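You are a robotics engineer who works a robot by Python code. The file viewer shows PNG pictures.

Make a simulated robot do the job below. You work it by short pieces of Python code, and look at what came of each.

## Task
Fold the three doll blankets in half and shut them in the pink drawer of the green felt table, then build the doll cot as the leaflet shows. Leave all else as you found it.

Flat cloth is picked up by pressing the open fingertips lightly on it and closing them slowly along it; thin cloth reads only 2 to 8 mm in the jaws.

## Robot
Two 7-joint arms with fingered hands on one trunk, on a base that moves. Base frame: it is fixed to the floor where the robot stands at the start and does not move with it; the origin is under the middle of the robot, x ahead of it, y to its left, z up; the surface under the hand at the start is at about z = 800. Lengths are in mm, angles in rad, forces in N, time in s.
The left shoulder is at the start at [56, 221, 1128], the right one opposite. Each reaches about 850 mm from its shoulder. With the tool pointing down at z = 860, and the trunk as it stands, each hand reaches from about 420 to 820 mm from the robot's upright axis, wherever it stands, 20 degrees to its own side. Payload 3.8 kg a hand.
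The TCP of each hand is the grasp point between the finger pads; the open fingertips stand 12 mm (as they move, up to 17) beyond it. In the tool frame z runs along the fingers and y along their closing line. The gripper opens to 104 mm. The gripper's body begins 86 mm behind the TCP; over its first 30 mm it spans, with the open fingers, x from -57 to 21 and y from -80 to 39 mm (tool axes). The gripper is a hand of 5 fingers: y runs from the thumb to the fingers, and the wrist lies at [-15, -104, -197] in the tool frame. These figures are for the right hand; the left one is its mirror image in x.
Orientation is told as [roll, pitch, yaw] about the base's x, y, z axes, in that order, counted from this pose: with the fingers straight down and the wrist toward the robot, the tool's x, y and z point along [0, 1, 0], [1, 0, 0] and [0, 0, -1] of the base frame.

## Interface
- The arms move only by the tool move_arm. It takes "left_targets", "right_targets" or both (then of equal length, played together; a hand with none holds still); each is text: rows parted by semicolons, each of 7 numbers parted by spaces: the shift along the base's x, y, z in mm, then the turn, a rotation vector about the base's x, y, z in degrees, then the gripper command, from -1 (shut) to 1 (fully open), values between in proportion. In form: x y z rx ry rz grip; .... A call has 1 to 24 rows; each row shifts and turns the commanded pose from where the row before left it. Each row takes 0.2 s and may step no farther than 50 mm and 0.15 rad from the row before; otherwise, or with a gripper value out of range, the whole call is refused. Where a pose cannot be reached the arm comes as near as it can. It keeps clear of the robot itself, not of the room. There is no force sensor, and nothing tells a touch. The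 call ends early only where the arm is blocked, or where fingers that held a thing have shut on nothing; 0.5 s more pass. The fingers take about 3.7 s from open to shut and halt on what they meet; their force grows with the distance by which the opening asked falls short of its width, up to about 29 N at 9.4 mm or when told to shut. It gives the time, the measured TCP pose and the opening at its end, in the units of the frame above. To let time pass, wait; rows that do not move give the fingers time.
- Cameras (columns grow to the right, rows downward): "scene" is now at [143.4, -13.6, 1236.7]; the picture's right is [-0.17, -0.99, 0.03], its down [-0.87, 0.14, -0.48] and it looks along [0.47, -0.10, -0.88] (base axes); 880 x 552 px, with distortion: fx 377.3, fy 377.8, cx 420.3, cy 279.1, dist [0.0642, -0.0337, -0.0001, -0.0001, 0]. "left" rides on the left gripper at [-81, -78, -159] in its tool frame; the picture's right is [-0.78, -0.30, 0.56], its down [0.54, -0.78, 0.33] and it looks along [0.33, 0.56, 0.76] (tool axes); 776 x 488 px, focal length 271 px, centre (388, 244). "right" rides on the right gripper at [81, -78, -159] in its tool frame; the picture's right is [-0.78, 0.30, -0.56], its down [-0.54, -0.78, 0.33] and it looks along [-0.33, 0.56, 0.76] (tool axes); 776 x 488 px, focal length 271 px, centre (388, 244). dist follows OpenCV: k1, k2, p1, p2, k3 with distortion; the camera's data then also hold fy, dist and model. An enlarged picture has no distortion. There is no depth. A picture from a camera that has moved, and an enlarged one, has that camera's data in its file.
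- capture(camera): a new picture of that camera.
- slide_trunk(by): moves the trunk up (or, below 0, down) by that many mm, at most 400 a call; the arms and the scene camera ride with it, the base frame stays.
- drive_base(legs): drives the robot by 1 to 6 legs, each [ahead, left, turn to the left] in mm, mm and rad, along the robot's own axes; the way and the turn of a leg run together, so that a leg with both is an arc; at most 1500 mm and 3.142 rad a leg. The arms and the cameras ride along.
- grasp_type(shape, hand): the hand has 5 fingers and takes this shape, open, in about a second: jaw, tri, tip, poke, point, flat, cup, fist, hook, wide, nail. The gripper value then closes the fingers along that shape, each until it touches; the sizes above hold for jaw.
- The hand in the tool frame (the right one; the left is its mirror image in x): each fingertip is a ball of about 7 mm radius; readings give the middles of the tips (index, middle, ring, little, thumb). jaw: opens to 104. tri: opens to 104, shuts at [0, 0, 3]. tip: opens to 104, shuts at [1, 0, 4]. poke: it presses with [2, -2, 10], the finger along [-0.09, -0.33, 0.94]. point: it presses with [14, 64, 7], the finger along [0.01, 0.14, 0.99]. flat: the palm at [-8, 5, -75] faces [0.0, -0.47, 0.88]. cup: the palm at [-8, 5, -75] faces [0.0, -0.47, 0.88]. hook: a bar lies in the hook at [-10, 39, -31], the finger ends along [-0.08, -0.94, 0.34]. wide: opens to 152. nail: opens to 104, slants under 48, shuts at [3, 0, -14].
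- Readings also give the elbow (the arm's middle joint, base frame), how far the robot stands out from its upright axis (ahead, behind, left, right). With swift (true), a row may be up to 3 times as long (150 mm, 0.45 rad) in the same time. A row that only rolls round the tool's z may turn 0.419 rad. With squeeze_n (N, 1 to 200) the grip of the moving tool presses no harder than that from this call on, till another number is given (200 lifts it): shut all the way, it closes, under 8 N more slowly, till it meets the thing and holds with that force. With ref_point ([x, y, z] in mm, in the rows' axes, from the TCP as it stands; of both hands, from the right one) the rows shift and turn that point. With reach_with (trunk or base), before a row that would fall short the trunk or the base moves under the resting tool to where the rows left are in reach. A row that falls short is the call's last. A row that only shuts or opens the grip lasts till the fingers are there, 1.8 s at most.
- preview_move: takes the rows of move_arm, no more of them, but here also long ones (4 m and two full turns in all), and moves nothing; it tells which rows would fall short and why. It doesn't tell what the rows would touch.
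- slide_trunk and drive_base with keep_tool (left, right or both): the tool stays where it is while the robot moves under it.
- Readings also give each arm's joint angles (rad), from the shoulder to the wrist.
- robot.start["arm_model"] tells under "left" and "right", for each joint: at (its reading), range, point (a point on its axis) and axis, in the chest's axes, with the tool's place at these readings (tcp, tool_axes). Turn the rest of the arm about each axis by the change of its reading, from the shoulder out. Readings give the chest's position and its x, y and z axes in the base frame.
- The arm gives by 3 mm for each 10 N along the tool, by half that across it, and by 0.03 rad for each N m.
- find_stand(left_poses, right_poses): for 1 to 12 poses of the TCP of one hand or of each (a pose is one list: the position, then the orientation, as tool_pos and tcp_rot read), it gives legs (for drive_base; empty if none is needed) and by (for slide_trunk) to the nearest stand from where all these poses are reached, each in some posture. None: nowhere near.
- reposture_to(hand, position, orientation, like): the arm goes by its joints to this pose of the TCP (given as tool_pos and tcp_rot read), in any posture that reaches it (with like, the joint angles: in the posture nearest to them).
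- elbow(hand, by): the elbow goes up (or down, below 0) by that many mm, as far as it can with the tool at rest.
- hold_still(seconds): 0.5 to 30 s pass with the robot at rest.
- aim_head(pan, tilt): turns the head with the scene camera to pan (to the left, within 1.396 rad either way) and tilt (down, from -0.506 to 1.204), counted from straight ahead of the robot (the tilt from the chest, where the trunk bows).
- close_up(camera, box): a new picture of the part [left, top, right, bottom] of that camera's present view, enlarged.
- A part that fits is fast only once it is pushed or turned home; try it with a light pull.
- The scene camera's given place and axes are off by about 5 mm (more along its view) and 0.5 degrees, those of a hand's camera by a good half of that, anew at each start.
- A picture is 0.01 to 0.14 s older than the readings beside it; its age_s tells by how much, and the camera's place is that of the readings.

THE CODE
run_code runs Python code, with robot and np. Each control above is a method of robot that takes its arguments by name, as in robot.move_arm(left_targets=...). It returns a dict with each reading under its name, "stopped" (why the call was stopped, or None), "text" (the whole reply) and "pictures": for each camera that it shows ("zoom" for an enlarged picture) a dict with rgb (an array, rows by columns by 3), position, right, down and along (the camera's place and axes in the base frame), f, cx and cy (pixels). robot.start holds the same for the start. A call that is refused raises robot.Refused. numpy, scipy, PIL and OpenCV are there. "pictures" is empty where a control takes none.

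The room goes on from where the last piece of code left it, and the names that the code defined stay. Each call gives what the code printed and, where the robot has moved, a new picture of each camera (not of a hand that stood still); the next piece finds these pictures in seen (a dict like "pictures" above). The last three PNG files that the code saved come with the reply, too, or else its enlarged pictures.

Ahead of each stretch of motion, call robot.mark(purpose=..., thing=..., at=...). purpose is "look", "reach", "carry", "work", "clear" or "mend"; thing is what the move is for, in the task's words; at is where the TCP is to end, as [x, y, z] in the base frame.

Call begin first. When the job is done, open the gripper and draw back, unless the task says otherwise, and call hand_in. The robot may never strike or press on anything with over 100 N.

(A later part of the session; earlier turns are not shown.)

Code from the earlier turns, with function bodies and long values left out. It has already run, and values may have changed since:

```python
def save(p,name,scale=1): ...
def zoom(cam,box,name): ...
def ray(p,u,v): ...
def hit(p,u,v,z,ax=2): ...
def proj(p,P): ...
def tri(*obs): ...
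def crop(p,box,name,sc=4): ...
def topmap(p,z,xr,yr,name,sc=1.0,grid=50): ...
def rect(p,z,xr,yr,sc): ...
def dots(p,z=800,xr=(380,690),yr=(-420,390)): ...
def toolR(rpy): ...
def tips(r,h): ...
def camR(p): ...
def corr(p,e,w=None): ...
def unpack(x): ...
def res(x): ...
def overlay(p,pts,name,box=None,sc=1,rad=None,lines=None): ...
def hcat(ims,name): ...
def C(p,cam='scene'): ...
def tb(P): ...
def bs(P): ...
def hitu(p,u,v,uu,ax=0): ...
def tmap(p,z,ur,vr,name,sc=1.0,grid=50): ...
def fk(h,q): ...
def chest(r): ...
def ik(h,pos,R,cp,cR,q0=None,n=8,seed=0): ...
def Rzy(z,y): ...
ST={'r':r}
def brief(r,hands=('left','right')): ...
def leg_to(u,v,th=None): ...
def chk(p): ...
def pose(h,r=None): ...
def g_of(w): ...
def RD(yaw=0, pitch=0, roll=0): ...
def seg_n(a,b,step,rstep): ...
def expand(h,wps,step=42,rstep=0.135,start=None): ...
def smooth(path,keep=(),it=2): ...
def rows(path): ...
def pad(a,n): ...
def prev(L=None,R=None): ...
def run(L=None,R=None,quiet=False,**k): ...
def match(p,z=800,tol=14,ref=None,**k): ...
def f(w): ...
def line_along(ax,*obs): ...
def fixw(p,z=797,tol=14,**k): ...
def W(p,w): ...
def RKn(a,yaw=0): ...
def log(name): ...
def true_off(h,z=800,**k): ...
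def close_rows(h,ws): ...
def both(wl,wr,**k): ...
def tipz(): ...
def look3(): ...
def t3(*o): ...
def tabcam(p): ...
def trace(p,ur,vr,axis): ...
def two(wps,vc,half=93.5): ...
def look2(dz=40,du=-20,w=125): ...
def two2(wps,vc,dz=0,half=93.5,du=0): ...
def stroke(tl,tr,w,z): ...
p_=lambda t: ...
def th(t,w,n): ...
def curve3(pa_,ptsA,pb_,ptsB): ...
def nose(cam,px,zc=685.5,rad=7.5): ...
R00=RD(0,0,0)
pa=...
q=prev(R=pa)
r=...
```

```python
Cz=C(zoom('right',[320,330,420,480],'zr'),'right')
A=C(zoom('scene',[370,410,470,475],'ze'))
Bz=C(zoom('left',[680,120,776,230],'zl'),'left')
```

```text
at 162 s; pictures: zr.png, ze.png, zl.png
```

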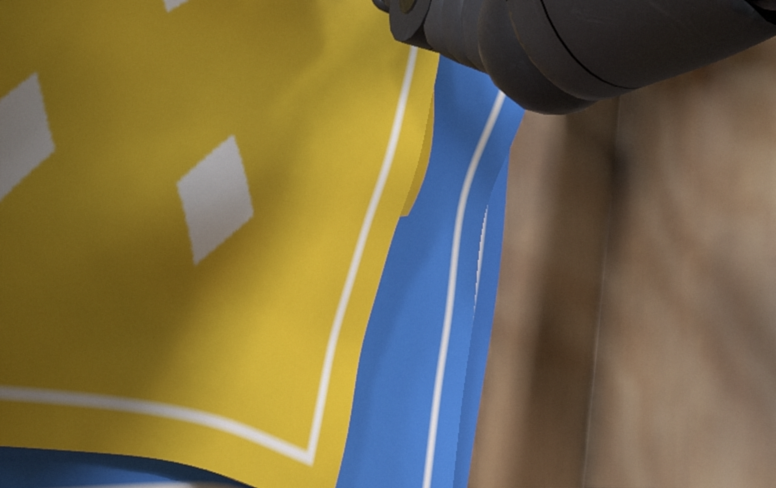

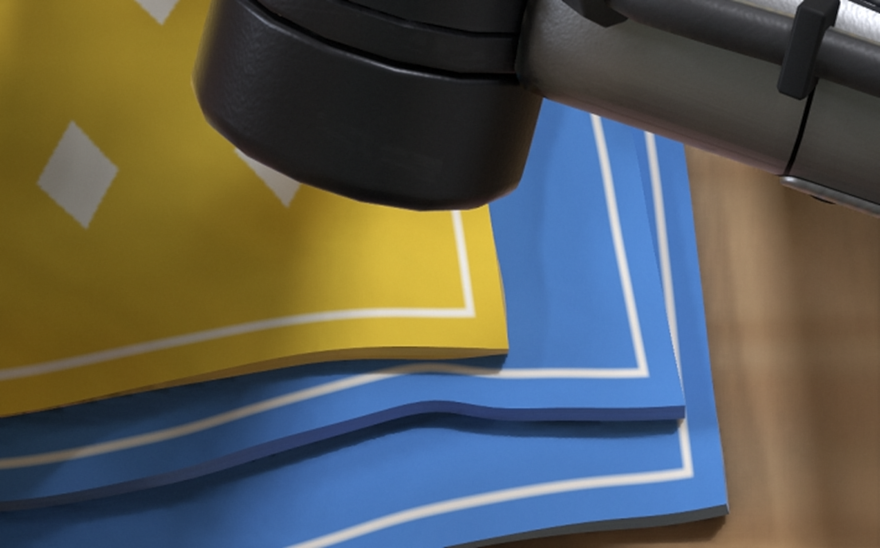

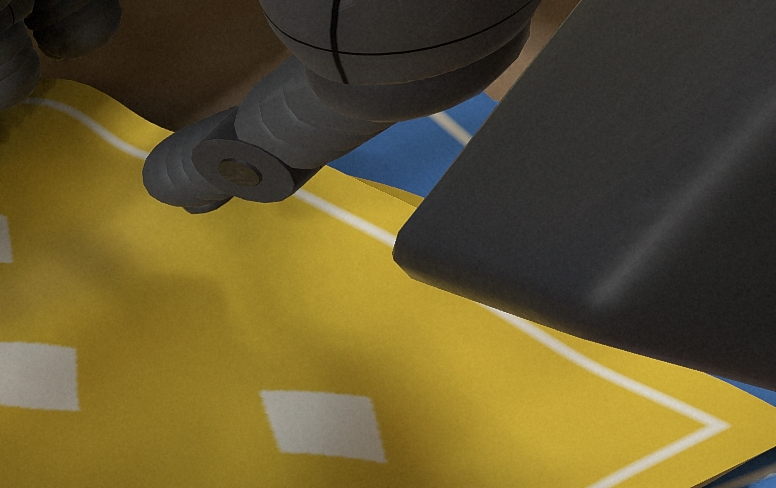

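```python
print('bottom end',[tb(hit(Cz,407,215,z)).round(1) for z in(690,698,706)])
print('top corner line',t3((Cz,312,463),(A,474,316),(Bz,727,426)))
print('d15',t3((Cz,215,199),(Bz,323,426)))
B2=C(zoom('left',[520,80,776,300],'zl'),'left');C2=C(zoom('right',[200,200,450,480],'zr'),'right')
for k,v in dict(d35=((B2,373,206),(C2,426,154)),d24=((B2,405,277),(C2,360,205)),d15=((B2,549,302),(C2,373,333)),d14=((B2,459,369),(C2,263,303)),d23=((B2,329,335),(C2,261,165))).items(): print(k,t3(*v))
for px in[(420,128),(380,153),(345,198),(310,237),(270,272)]: print('L',nose(B2,px).round(1))
for px in[(495,146),(440,132),(390,115),(340,88)]: print('R',nose(C2,px).round(1))
```

```text
bottom end [array([ 267.3, -203. ,  690. ]), array([ 265.5, -197.8,  698. ]), array([ 263.7, -192.7,  706. ])]
top corner line (array([ 221.5, -186.9,  700.3]), array([2.4, 0.2, 2.5]))
d15 (array([ 257.1, -153.5,  693.4]), array([2.2, 2.2]))
d35 (array([ 342. , -153.1,  679.5]), array([0.6, 0.6]))
d24 (array([ 298.8, -128.9,  691.9]), array([1.4, 1.4]))
d15 (array([ 256.9, -152.7,  694.6]), array([2.2, 2.2]))
d14 (array([ 252. , -108.9,  701.8]), array([2.4, 2.4]))
d23 (array([291.7, -85.3, 703.5]), array([2., 2.]))
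L [ 358.5 -193.2  685.5]
L [ 360.2 -173.5  685.5]
L [ 351.3 -146.3  685.5]
L [ 345.  -121.4  685.5]
L [342.  -96.2 685.5]
R [ 363.  -187.6  685.5]
R [ 352.1 -153.2  685.5]
R [ 345.5 -125.   685.5]
R [344.2 -97.4 685.5]
at 162 s; pictures: zl.png, zr.png
```

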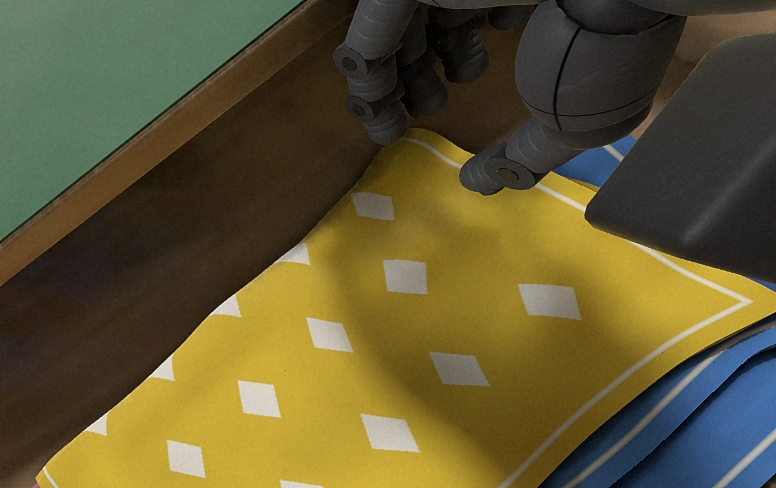

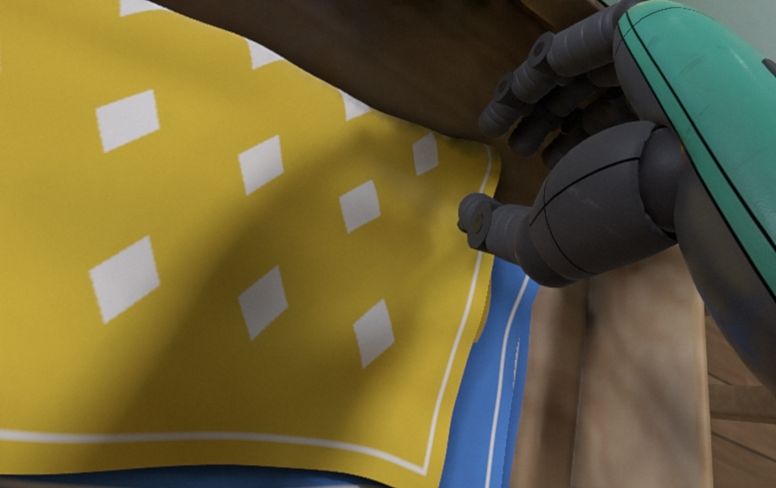

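```python
RP2=RD(0,-9,0)
robot.mark(purpose='mend',thing='yellow doll blanket',at=bs([230,-162,707]).tolist())
r=run(R=expand('right',[([290,-160,745],RP2,g_of(36),1),([255,-161,738],None,None,1),([231,-162,726],None,None,1)]))
print(r['right_fingertips'],tb(tips(r,'right')).round(1))
Bz=C(zoom('left',[620,110,776,290],'zl'),'left')
Cz=C(zoom('right',[290,230,450,400],'zr'),'right')
```

```text
t 162.9 stopped None base [-154.2, -141.2, -0.112] tb [-137.8 -157.2]
right uvz [ 231.4 -162.   726.4] rot [-0.002, -0.155, -0.11] w 35.0 q [0.41, 0.459, -1.319, 1.833, -0.354, -1.297, 1.431] elb [  -8. -484.  963.]
  err right [0.4 0.  0.4] [-0.1  0.1 -0. ]
[[6.2, 25.0, 3.9], [-10.9, 24.7, 3.6], [-27.3, 25.1, 1.2], [-43.1, 26.6, -12.5], [-0.3, -25.3, 3.2]] [[ 256.7 -155.8  726.4]
 [ 256.3 -172.9  726.7]
 [ 256.4 -189.3  729.1]
 [ 255.7 -205.1  742.9]
 [ 206.9 -162.3  719.3]]
at 163 s; pictures: scene, right, zl.png, zr.png
```

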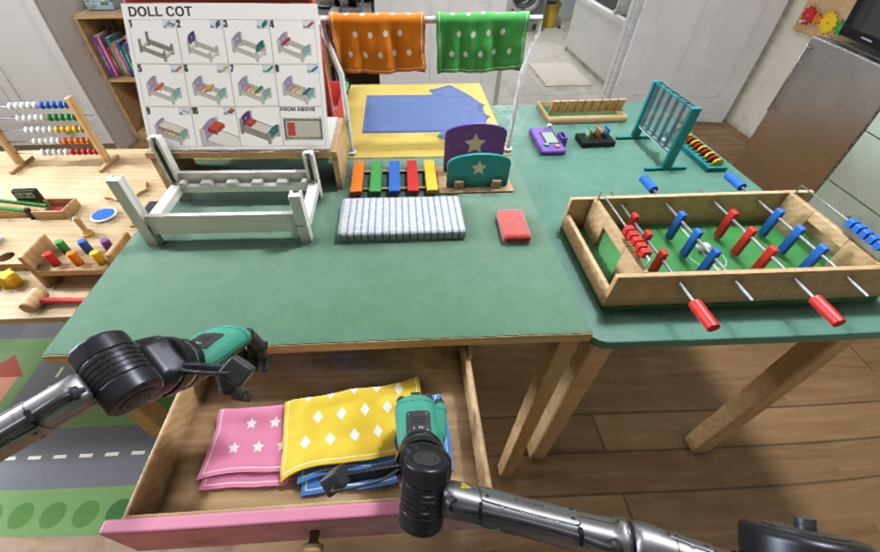

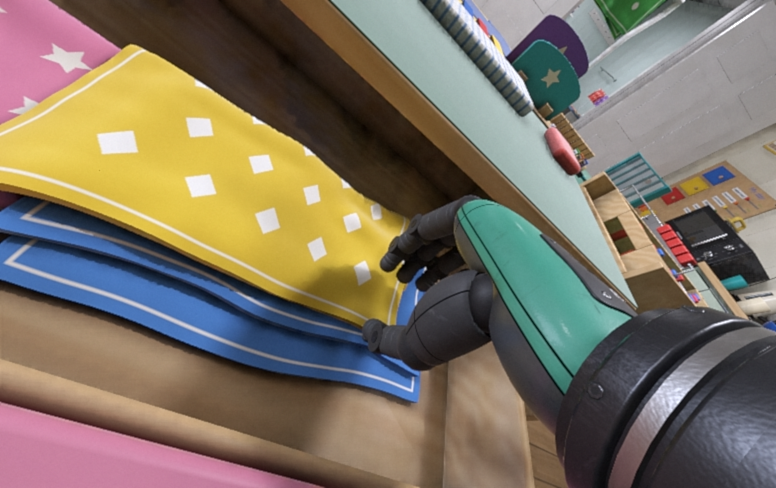

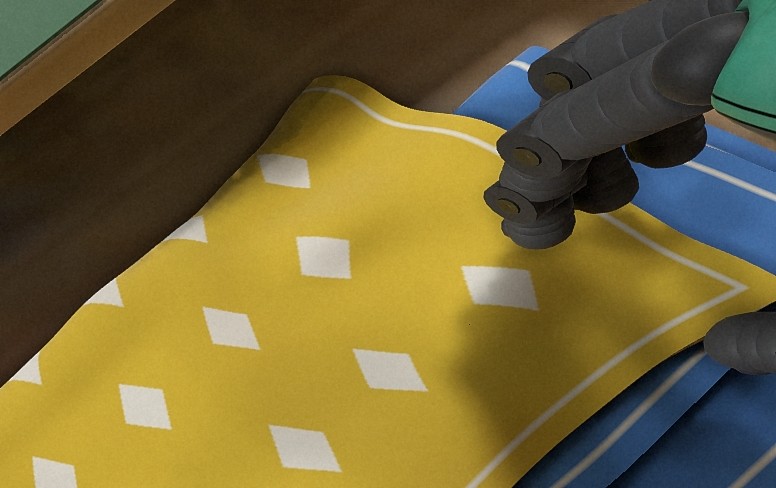

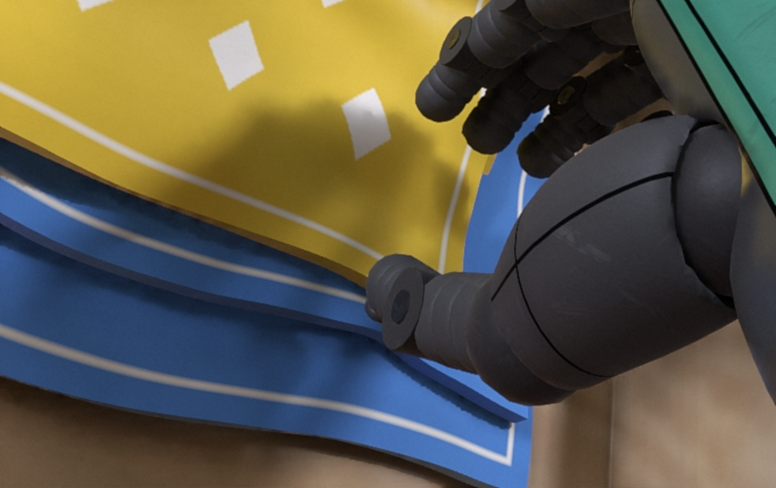

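```python
print('d15',t3((C2,373,333),(Cz,366,124)),'d14',t3((C2,263,303),(Cz,236,55)))
print('bottom corner',t3((C2,479,341),(Cz,489,175)))
print('blue top corner',t3((A,685,407),(Cz,531,407)),'blue bottom line corner',t3((A,689,472),(Cz,509,463)))
print('yellow line corner',t3((A,474,316),(C2,426,473),(Bz,742,288)))
def curve(camA,ptsA,camB,ptsB):
    out=[]
    PB=np.array(ptsB,float);t=np.linspace(0,len(PB)-1,300);PB=np.c_[np.interp(t,range(len(PB)),PB[:,0]),np.interp(t,range(len(PB)),PB[:,1])]
    for a in ptsA:
        best=min(((tri((camA,*a),(camB,*b))) for b in PB),key=lambda x:np.max(x[1]))
        out.append((tb(best[0]).round(1),np.max(best[1]).round(1)))
    return out
print('yellow line');[print(x) for x in curve(Cz,[(150,163),(230,195),(300,219),(350,241),(375,254)],C2,[(0,435),(100,438),(200,437),(260,437),(320,442),(370,454),(426,473)])]
print('blue line');[print(x) for x in curve(Cz,[(150,243),(230,267),(300,283),(355,297)],A,[(0,462),(100,452),(200,428),(300,396),(400,370),(430,367),(500,372),(646,372)])]
```

```text
d15 (array([ 253.1, -149.8,  704.2]), array([0.4, 0.4])) d14 (array([ 249.1, -108.8,  705.5]), array([0.2, 0.2]))
bottom corner (array([ 266.1, -198.8,  698.2]), array([0., 0.]))
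blue top corner (array([ 203.8, -226.9,  698.7]), array([0.9, 0.9])) blue bottom line corner (array([ 191.8, -227. ,  692.8]), array([1., 1.]))
yellow line corner (array([ 221.9, -187. ,  699.6]), array([0.2, 2.5, 2.7]))
yellow line
(array([ 211.7, -102.8,  705.8]), np.float64(0.1))
(array([ 216.1, -123.6,  701.9]), np.float64(0.0))
(array([ 219.2, -142.3,  702.2]), np.float64(0.0))
(array([ 220.2, -157. ,  702.8]), np.float64(0.0))
(array([ 220.5, -165.1,  702.7]), np.float64(0.1))
blue line
(array([ 352.4, -188.5,  314.9]), np.float64(0.0))
(array([ 279.3, -188.4,  514.1]), np.float64(0.0))
(array([ 241.6, -182.3,  618.9]), np.float64(0.0))
(array([ 224.1, -180.8,  667. ]), np.float64(0.0))
at 163 s; pictures: none, as the robot has not moved
```

```python
c4=np.array([228,-162,711.5])
pa=expand('right',[(c4+[0.5,0,6],None,None,1),(c4,None,None,1),(c4+[3,0,0],None,g_of(30),1),(c4+[6,0,0],None,g_of(24),1),(c4+[9,0,0],None,g_of(18),1)])
r=run(R=pa);print(r['right_fingertips'],tb(tips(r,'right')).round(1))
Bz=C(zoom('left',[640,130,776,280],'zl'),'left')
Cz=C(zoom('right',[310,240,450,380],'zr'),'right')
```

```text
t 164.3 stopped None base [-154.2, -141.2, -0.112] tb [-137.8 -157.2]
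right uvz [ 236.8 -162.1  712.1] rot [-0.002, -0.153, -0.108] w 17.1 q [0.407, 0.442, -1.316, 1.773, -0.361, -1.255, 1.442] elb [  -8. -479.  961.]
  err right [-0.2 -0.1  0.6] [-0.   0.1  0.1]
[[6.2, 11.7, 2.5], [-10.3, 11.5, 1.1], [-28.2, 13.6, 1.1], [-43.4, 15.7, -12.7], [1.9, 0.0, -3.5]] [[ 248.8 -155.9  711.4]
 [ 248.4 -172.4  712.8]
 [ 250.5 -190.3  713.1]
 [ 250.5 -205.4  727.1]
 [ 236.3 -160.2  715.6]]
at 164 s; pictures: scene, right, zl.png, zr.png
```

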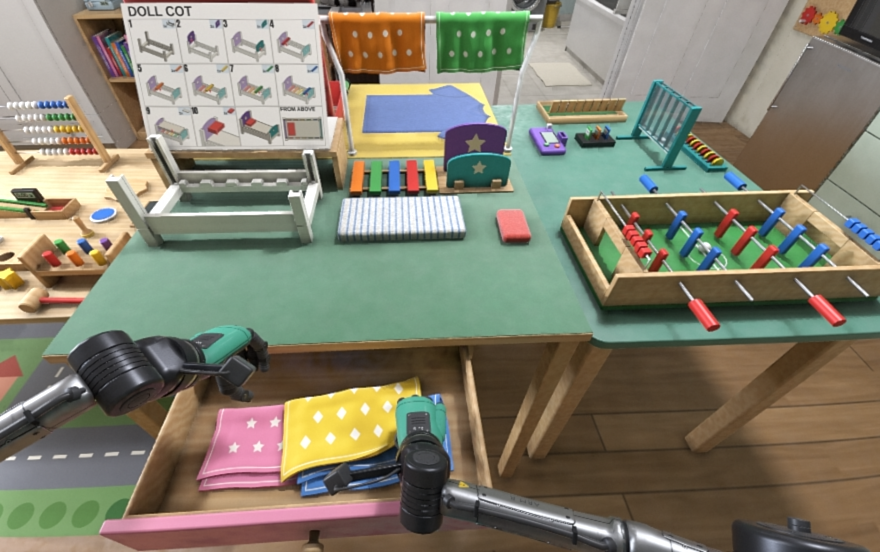

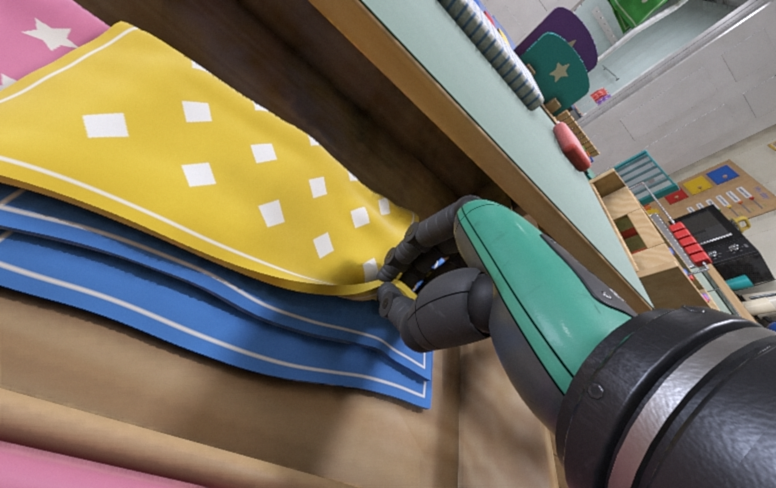

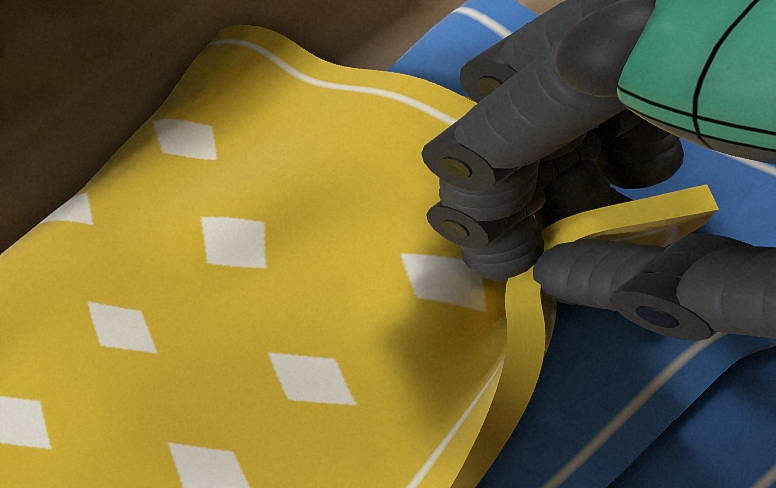

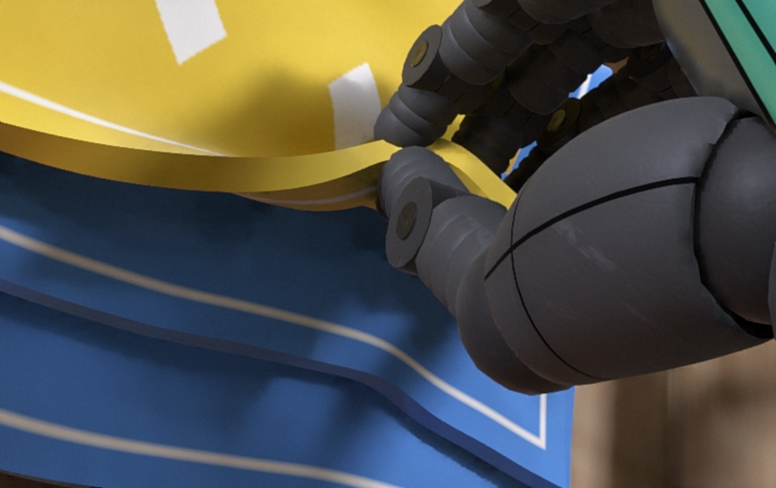

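```python
c5=c4+[9,0,0]
r=run(R=expand('right',[(c5+[2,0,0.5],None,None,1),(None,None,-1,1),(None,None,-1,1)],start=(c5,RP2)),squeeze_n=7)
print(r['right_fingertips'])
Bz=C(zoom('left',[640,130,776,280],'zl'),'left')
Cz=C(zoom('right',[330,250,440,350],'zr'),'right')
```

```text
t 165.2 stopped None base [-154.2, -141.2, -0.112] tb [-137.8 -157.2]
right uvz [ 239.2 -162.1  712.2] rot [-0.002, -0.153, -0.108] w 9.4 q [0.41, 0.44, -1.312, 1.768, -0.36, -1.253, 1.438] elb [  -8. -479.  961.]
  err right [ 0.2 -0.1  0.2] [-0.1  0.2  0.1]
[[5.8, 10.1, 2.9], [-11.1, 9.3, 3.1], [-28.4, 8.0, 0.9], [-43.1, 8.3, -11.0], [0.7, -5.2, 0.6]]
at 165 s; pictures: scene, right, zl.png, zr.png
```

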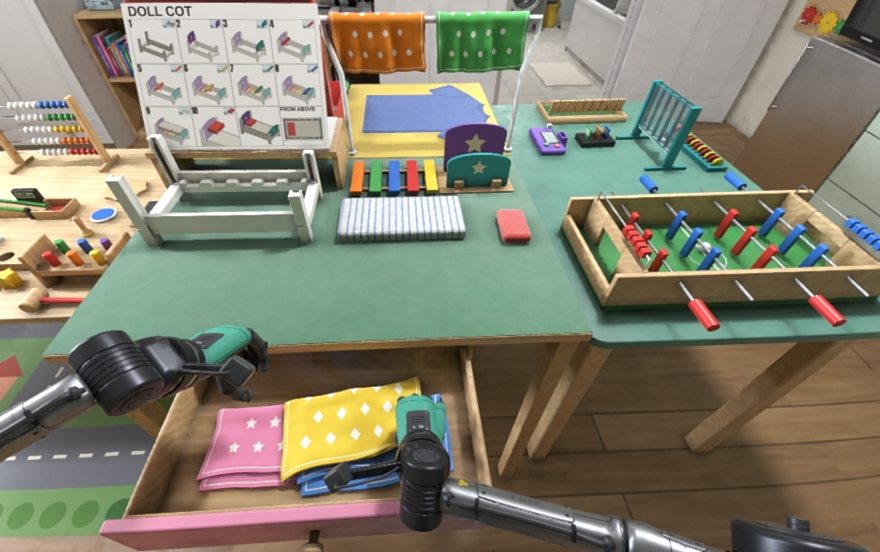

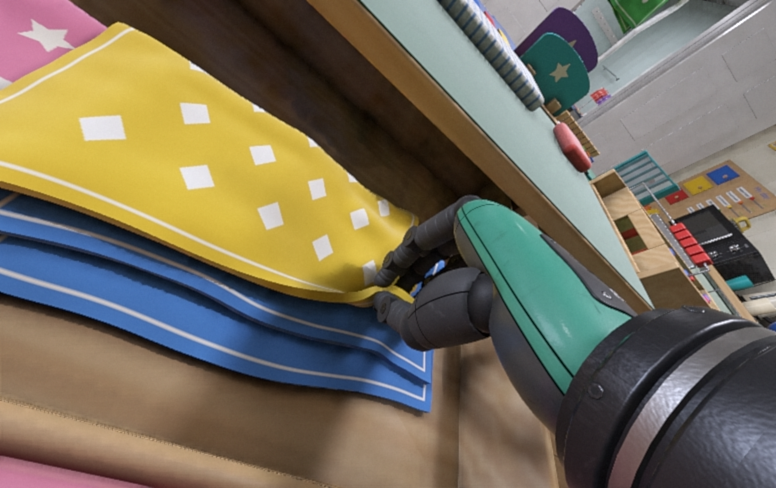

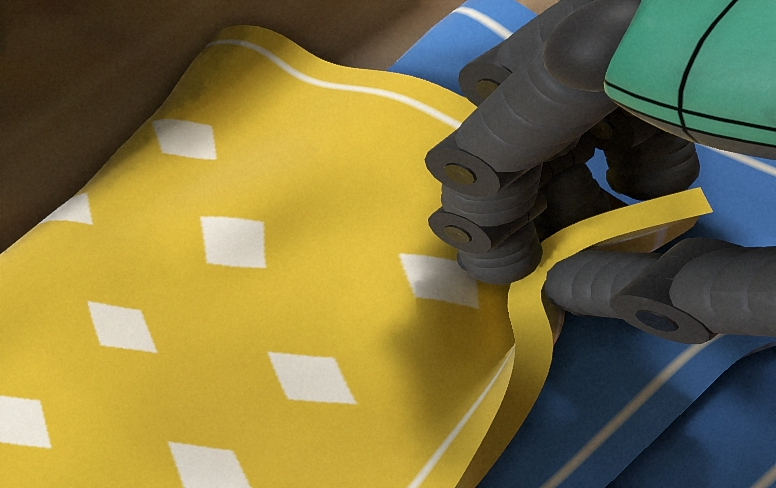

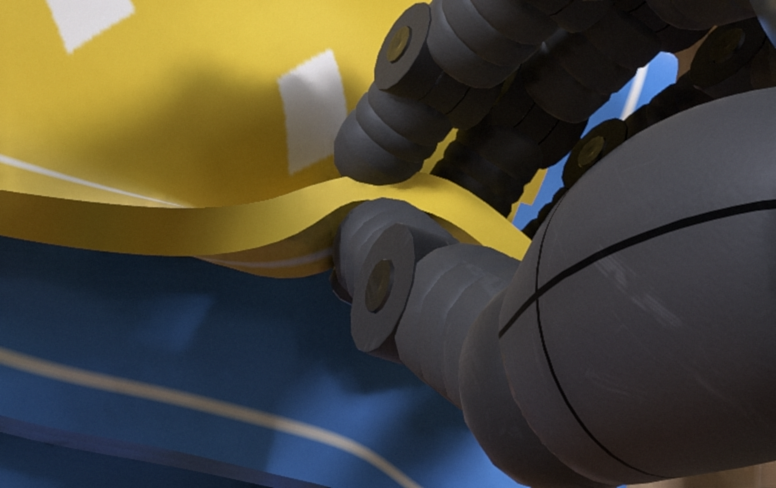

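```python
robot.mark(purpose='mend',thing='yellow doll blanket',at=bs([344,-130,758]).tolist())
W_=[((241,-160,724),-9),((245,-156,742),-11),((257,-149,765),-15),((281,-137,787),-21),((310,-125,799),-27),((335,-119,796),-32),((344,-123,778),-33),((344,-130,758),-33)]
pa=expand('right',[(p,RD(0,a,0),-1,1) for p,a in W_])
q=prev(R=pa)
if 'every row is in reach' in q['text']:
    r=run(R=pa)
    Bz=C(zoom('left',[420,60,776,460],'zl'),'left')
    A=C(zoom('scene',[260,345,480,490],'ze'))
```

```text
every row is in reach
right fingertips at the last pose, as now bent (base frame): [[338.0, -161.0, 761.0], [337.0, -178.0, 761.0], [332.0, -195.0, 761.0], [324.0, -209.0, 772.0], [324.0, -165.0, 754.0]]
t 167.2 stopped None base [-154.2, -141.2, -0.112] tb [-137.8 -157.2]
right uvz [ 344.1 -130.2  757.9] rot [0.005, -0.579, -0.111] w 8.4 q [0.527, 0.29, -1.361, 1.503, -0.766, -1.168, 1.672] elb [  26. -436.  963.]
  err right [ 0.1 -0.2 -0.1] [ 0.2 -0.2  0.1]
at 167 s; pictures: scene, right, zl.png, ze.png
```

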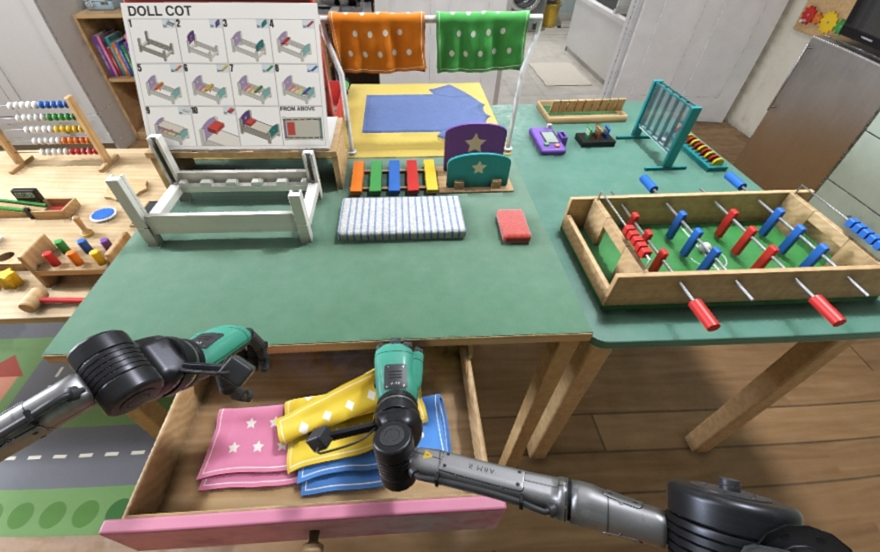

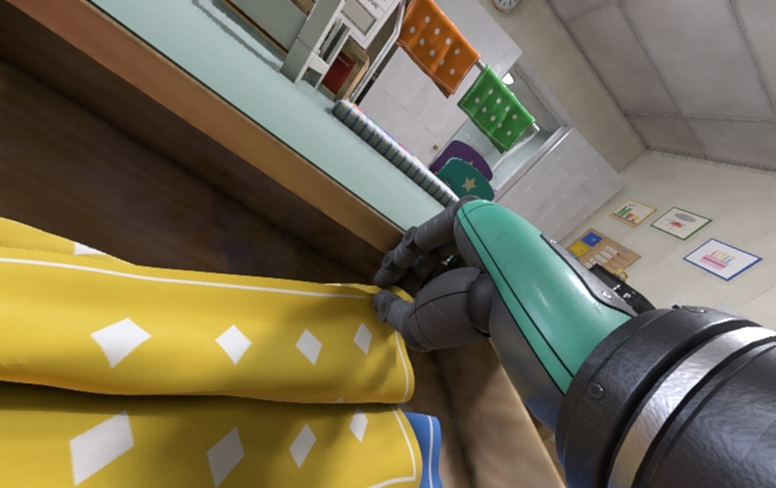

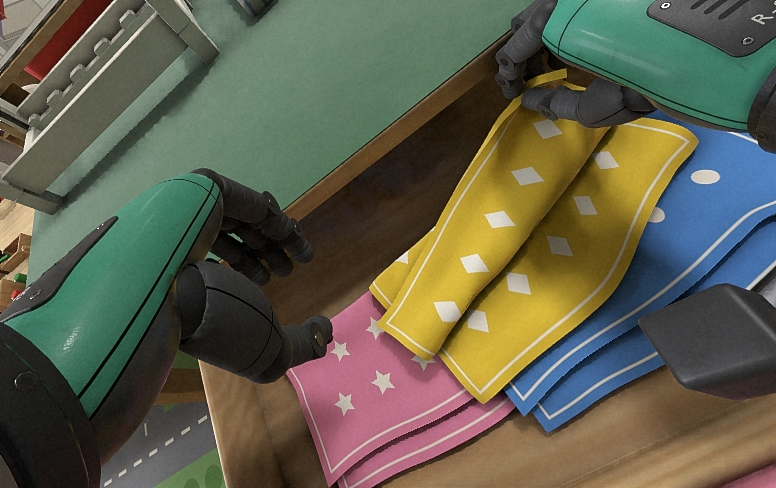

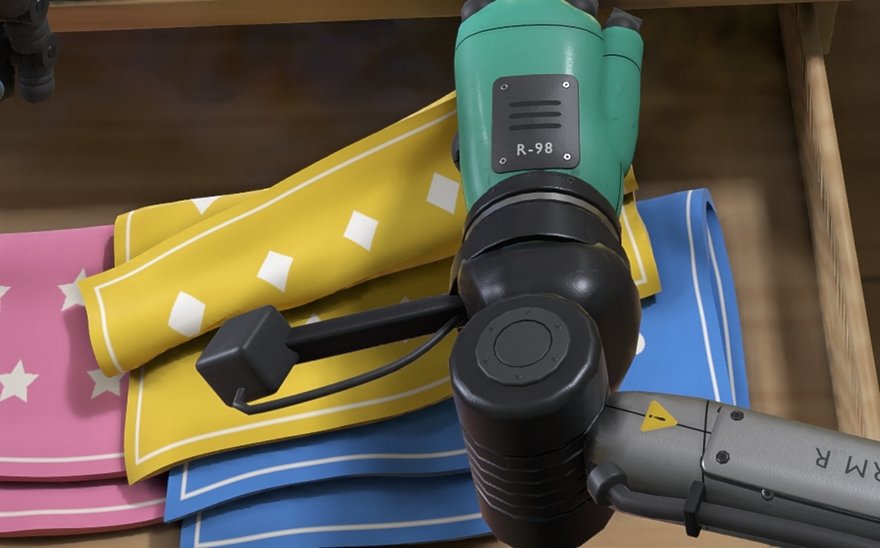

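```python
pr=C(seen['right'],'right')
print('top left corner',t3((A,78,281),(Bz,379,323)),'line corner',t3((A,96,288),(Bz,390,321)))
print('flap diamonds',t3((A,187,314),(Bz,446,312)),t3((A,275,270),(Bz,473,263),(pr,120,341)),t3((A,361,230),(Bz,499,219),(pr,233,343)),t3((A,444,192),(Bz,527,176),(pr,309,346)),t3((Bz,548,129),(pr,362,338)))
print('S nose left line',t3((A,117,372),(Bz,433,356)))
print('bottom left corner',t3((A,129,484),(Bz,482,403)),'right',t3((A,662,291),(Bz,699,139)))
print('left crease',t3((A,117,216),(Bz,370,288)))
for h in('left','right'):
    p,R=pose(h);s=1 if h=='right' else -1
    print(h,'cam',(p+R@np.array([81*s,-78,-159])).round(),'wrist',(p+R@np.array([-15*s,-104,-197])).round())
print(ST['r']['left_joint angles'])
```

```text
top left corner (array([281.8,  70. , 707.3]), array([1.5, 1.5])) line corner (array([277.8,  60.7, 708.3]), array([1.6, 1.6]))
flap diamonds (array([259.9,  16.8, 713.7]), array([0.1, 0.1])) (array([277.7, -21.6, 716.4]), array([0.8, 2. , 1.3])) (array([295.1, -59.5, 717.4]), array([1. , 1.4, 0.6])) (array([310.1, -97.7, 721. ]), array([0.8, 1. , 1.2])) (array([ 331.6, -134.1,  725.1]), array([0.6, 0.6]))
S nose left line (array([239.4,  45.9, 704.5]), array([0.2, 0.2]))
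bottom left corner (array([197.8,  36.8, 687.7]), array([0.2, 0.2])) right (array([ 269.6, -198.4,  695.4]), array([1.4, 1.4]))
left crease (array([313.9,  59.8, 705.2]), array([0.6, 0.6]))
left cam [ 199.   11. 1000.] wrist [ 185.  112. 1031.]
right cam [192. -50. 849.] wrist [ 149. -146.  866.]
[0.136, 1.101, -0.525, 2.15, 0.546, -0.948, 0.792]
at 167 s; pictures: none, as the robot has not moved
```

```python
robot.mark(purpose='mend',thing='yellow doll blanket',at=bs([275,42,765]).tolist())
RRm=RD(10,-20,10);RLm=RD(0,-4,-7)
pr_=expand('right',[((336,-130,772),RD(4,-29,3),-1,1),((326,-131,783),RD(7,-24,7),-1,1),((315,-132,790),RRm,-1,1)])
pl_=expand('left',[((283,62,815),RD(-5,-1,-5),g_of(38),1),((279,51,792),RD(-2,-3,-6),g_of(40),1),((275,44,772),RLm,None,1)])
for h,pa in(('left',pl_),('right',pr_)):
    s=1 if h=='right' else -1
    print(h,[(p+R@np.array([81*s,-78,-159])).round().tolist() for p,R,g in pa])
q=prev(L=pl_,R=pr_)
if 'every row is in reach' in q['text']:
    r=run(L=pl_,R=pr_)
    Bz=C(zoom('left',[300,150,620,420],'zl'),'left')
    A=C(zoom('scene',[230,345,450,490],'ze'))
```

```text
left [[199.0, 11.0, 1000.0], [197.0, 2.0, 979.0], [190.0, -10.0, 954.0], [185.0, -17.0, 934.0]]
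right [[192.0, -50.0, 849.0], [184.0, -68.0, 877.0], [180.0, -87.0, 904.0], [176.0, -103.0, 924.0]]
every row is in reach
left fingertips at the last pose, as now bent (base frame): [[302.0, 4.0, 770.0], [304.0, 21.0, 768.0], [306.0, 37.0, 770.0], [308.0, 54.0, 780.0], [255.0, 16.0, 767.0]]
right fingertips at the last pose, as now bent (base frame): [[309.0, -158.0, 791.0], [311.0, -175.0, 789.0], [308.0, -192.0, 786.0], [308.0, -209.0, 797.0], [294.0, -164.0, 787.0]]
t 169.0 stopped None base [-154.2, -141.2, -0.112] tb [-137.8 -157.2]
left uvz [275.7  44.3 771.6] rot [-0.122, -0.063, -0.115] w 39.9 q [0.019, 0.927, -0.583, 2.058, 0.199, -0.86, 0.993] elb [ -91.  286. 1029.]
right uvz [ 315.3 -132.1  789.7] rot [0.171, -0.347, 0.059] w 8.4 q [0.606, 0.539, -1.325, 1.826, -0.297, -0.948, 1.459] elb [  36. -505.  994.]
  err left [ 0.7  0.3 -0.4] [ 0.   0.4 -0.3]
  err right [ 0.3 -0.1 -0.3] [-0.2  0.1 -0.4]
at 169 s; pictures: scene, right, left, zl.png, ze.png
```

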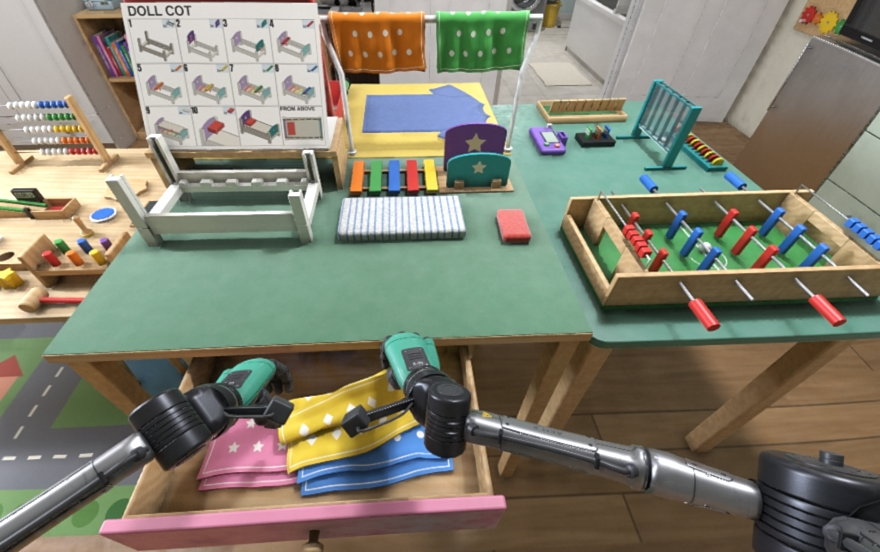

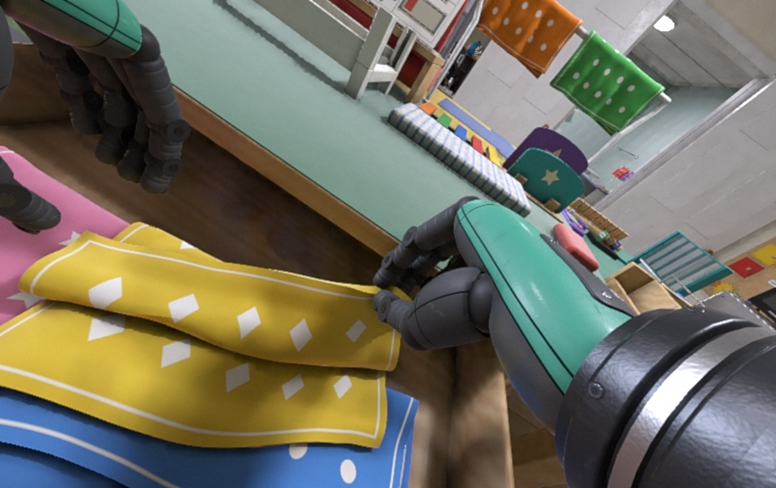

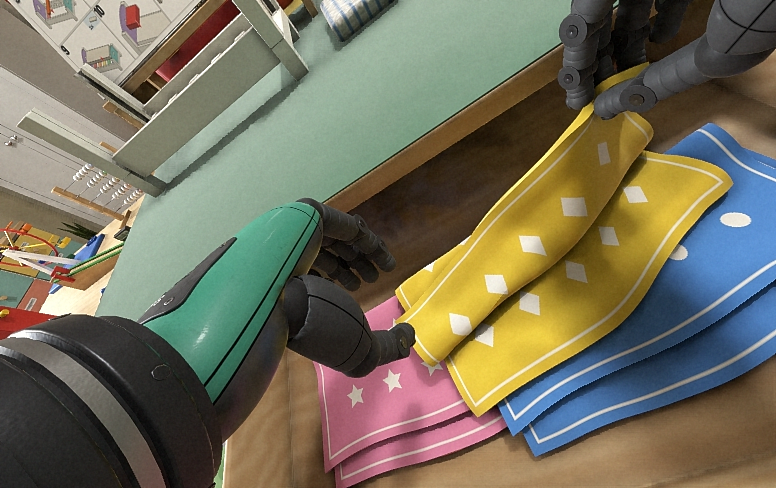

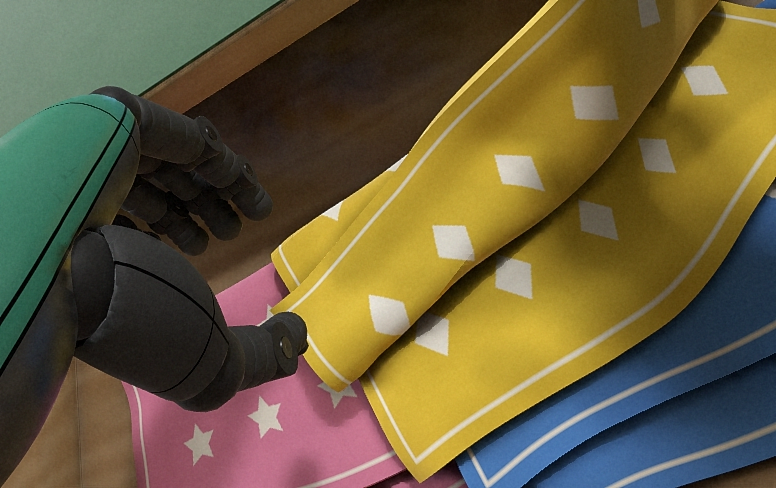

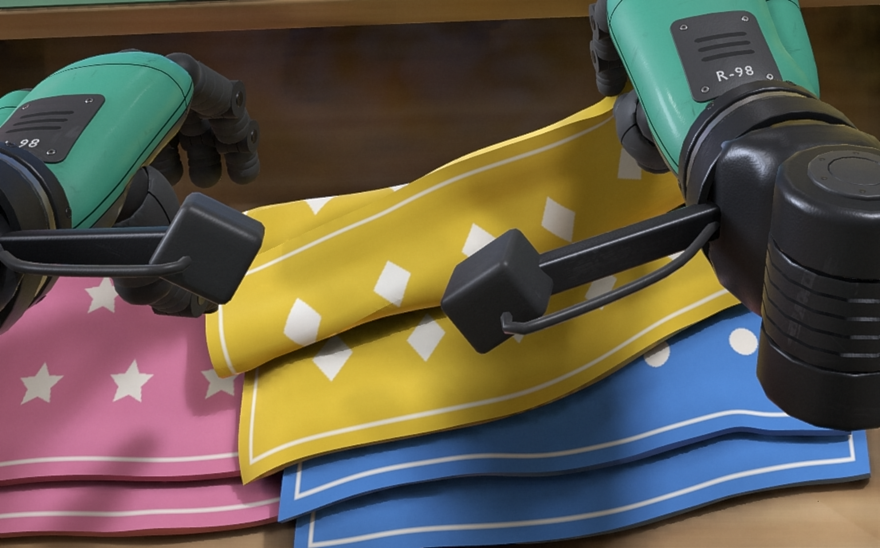

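```python
Cz=C(zoom('right',[0,190,240,350],'zr'),'right')
B3=C(zoom('left',[380,220,530,370],'zl'),'left')
```

```text
at 169 s; pictures: zr.png, zl.png
```

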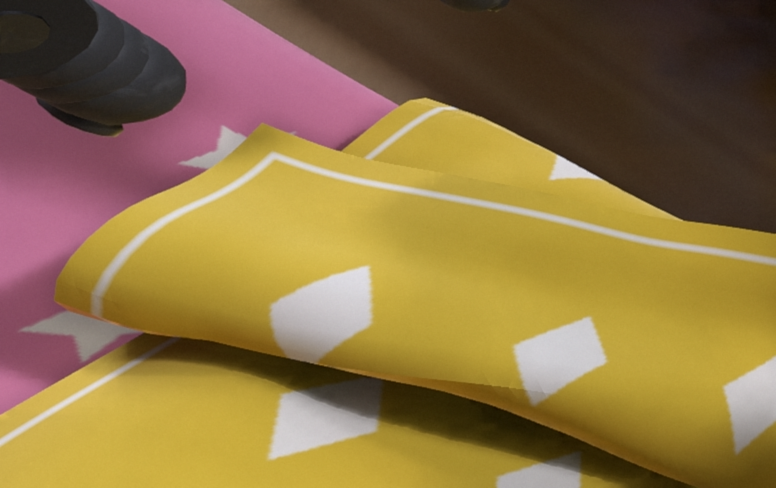

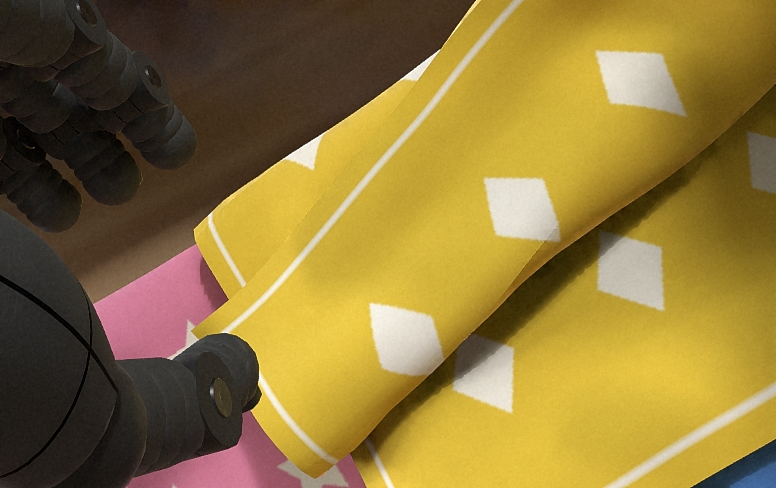

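```python
print('corner',t3((Cz,263,124),(B3,192,330)))
print('d11 tip',t3((Cz,370,266),(B3,370,303)),'d12 tip',t3((Cz,591,317),(B3,485,178)))
print('row3 near tip',t3((Cz,550,180),(B3,313,170)))
print('bottom d near tips',t3((Cz,270,459),(B3,513,413)))
print('crease corner',t3((Cz,418,98),(B3,195,230)))
print('left edge of layer beneath at hem',tb(hit(Cz,342,151,702)).round(1),tb(hit(B3,228,297,702)).round(1))
for z in(708,712,716):
    print(z,[tb(hit(Cz,*px,z)).round(1).tolist() for px in[(342,151),(440,173),(540,193),(680,219)]])
    print(z,[tb(hit(B3,*px,z)).round(1).tolist() for px in[(228,297),(280,246),(340,175),(412,88)]])
print(tb(tips(ST['r'],'left')).round(1), 'thumb seen',t3((Cz,150,85),(B3,228,365)))
```

```text
corner (array([282.7,  69.2, 711.7]), array([1.9, 1.9]))
d11 tip (array([264.3,  18.6, 721.3]), array([1.6, 1.6])) d12 tip (array([279.8, -20.3, 721.6]), array([1.4, 1.4]))
row3 near tip (array([307.8,  18.8, 714.8]), array([1.5, 1.5]))
bottom d near tips (array([231.4,   1.3, 708.1]), array([1.7, 1.7]))
crease corner (array([308.7,  58.1, 713.5]), array([2.2, 2.2]))
left edge of layer beneath at hem [290.1  60.9 702. ] [293.   59.1 702. ]
708 [[287.0, 56.5, 708.0], [295.6, 39.2, 708.0], [305.6, 20.6, 708.0], [321.8, -7.9, 708.0]]
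708 [[290.3, 57.1, 708.0], [296.8, 37.4, 708.0], [307.7, 13.3, 708.0], [321.4, -16.2, 708.0]]
712 [[285.0, 53.6, 712.0], [293.3, 36.7, 712.0], [303.2, 18.4, 712.0], [319.1, -9.6, 712.0]]
712 [[288.5, 55.8, 712.0], [294.9, 36.4, 712.0], [305.6, 12.7, 712.0], [319.1, -16.2, 712.0]]
716 [[282.9, 50.8, 716.0], [291.1, 34.1, 716.0], [300.8, 16.2, 716.0], [316.4, -11.3, 716.0]]
716 [[286.7, 54.5, 716.0], [293.1, 35.5, 716.0], [303.6, 12.2, 716.0], [316.8, -16.2, 716.0]]
[[302.   37.2 769.9]
 [303.3  54.3 768.3]
 [302.9  70.2 770.5]
 [304.1  87.2 780.3]
 [248.7  44.6 766.7]] thumb seen (array([251.7,  44. , 762.9]), array([0.8, 0.8]))
at 169 s; pictures: none, as the robot has not moved
```

```python
robot.mark(purpose='mend',thing='yellow doll blanket',at=bs([270,-140,812]).tolist())
pr_=expand('right',[((295,-135,803),RD(10,-17,10),-1,1),((270,-140,812),RD(10,-14,10),-1,1)])
r=run(R=pr_)
Cz=C(zoom('right',[0,130,400,400],'zr'),'right')
B3=C(zoom('left',[350,180,600,400],'zl'),'left')
```

```text
t 170.0 stopped None base [-154.2, -141.2, -0.112] tb [-137.8 -157.2]
right uvz [ 270.1 -139.   811.7] rot [0.178, -0.248, 0.068] w 8.4 q [0.59, 0.614, -1.316, 2.021, -0.159, -1.075, 1.379] elb [  26. -525. 1001.]
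  err right [ 0.1  1.  -0.3] [ 0.2 -0.2  0.2]
at 170 s; pictures: scene, right, zr.png, zl.png
```

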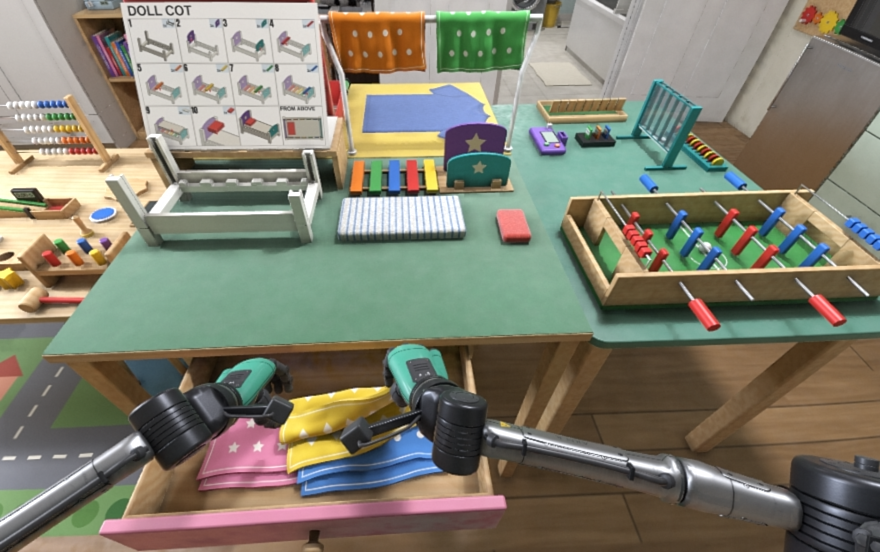

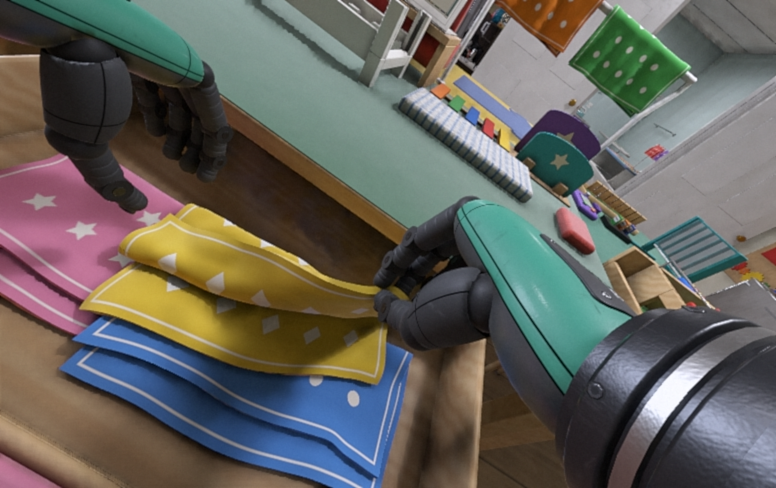

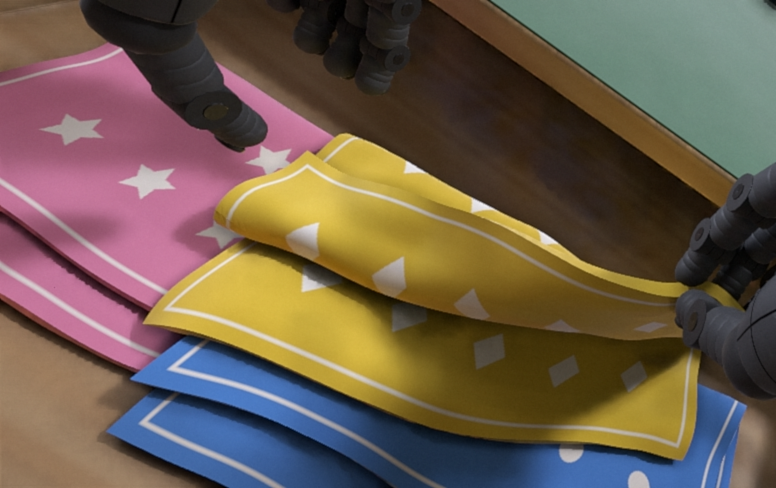

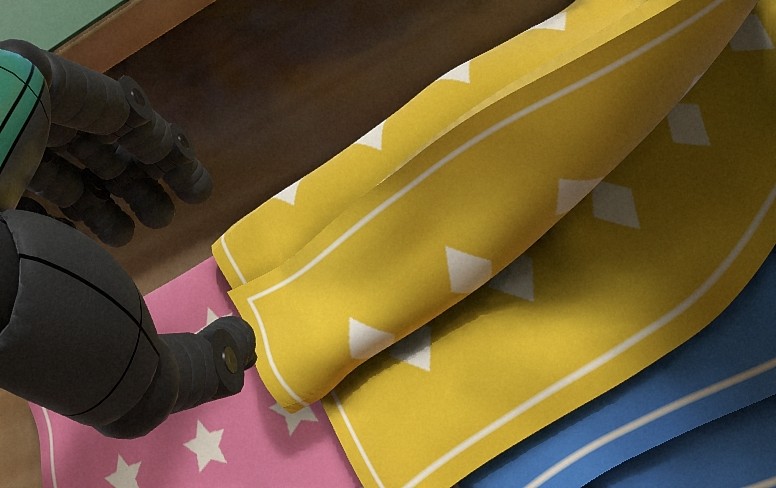

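```python
A=C(zoom('scene',[265,375,385,450],'ze'))
print('corner',t3((Cz,306,152),(B3,228,291)),'line corner',t3((Cz,307,167),(B3,250,299)))
print('d11 tip',t3((Cz,319,222),(B3,349,316)),'d12',t3((Cz,405,256),(B3,446,246)),'row3 tip',t3((Cz,403,172),(B3,292,205)))
```

```text
corner (array([287.8,  59. , 712.1]), array([2.1, 2.1])) line corner (array([280.8,  51.2, 712. ]), array([1.8, 1.8]))
d11 tip (array([254.2,  15.8, 725. ]), array([1.4, 1.4])) d12 (array([259.7, -24. , 731.1]), array([0.8, 0.8])) row3 tip (array([307.2,  19. , 716.4]), array([1.4, 1.4]))
at 170 s; pictures: ze.png
```

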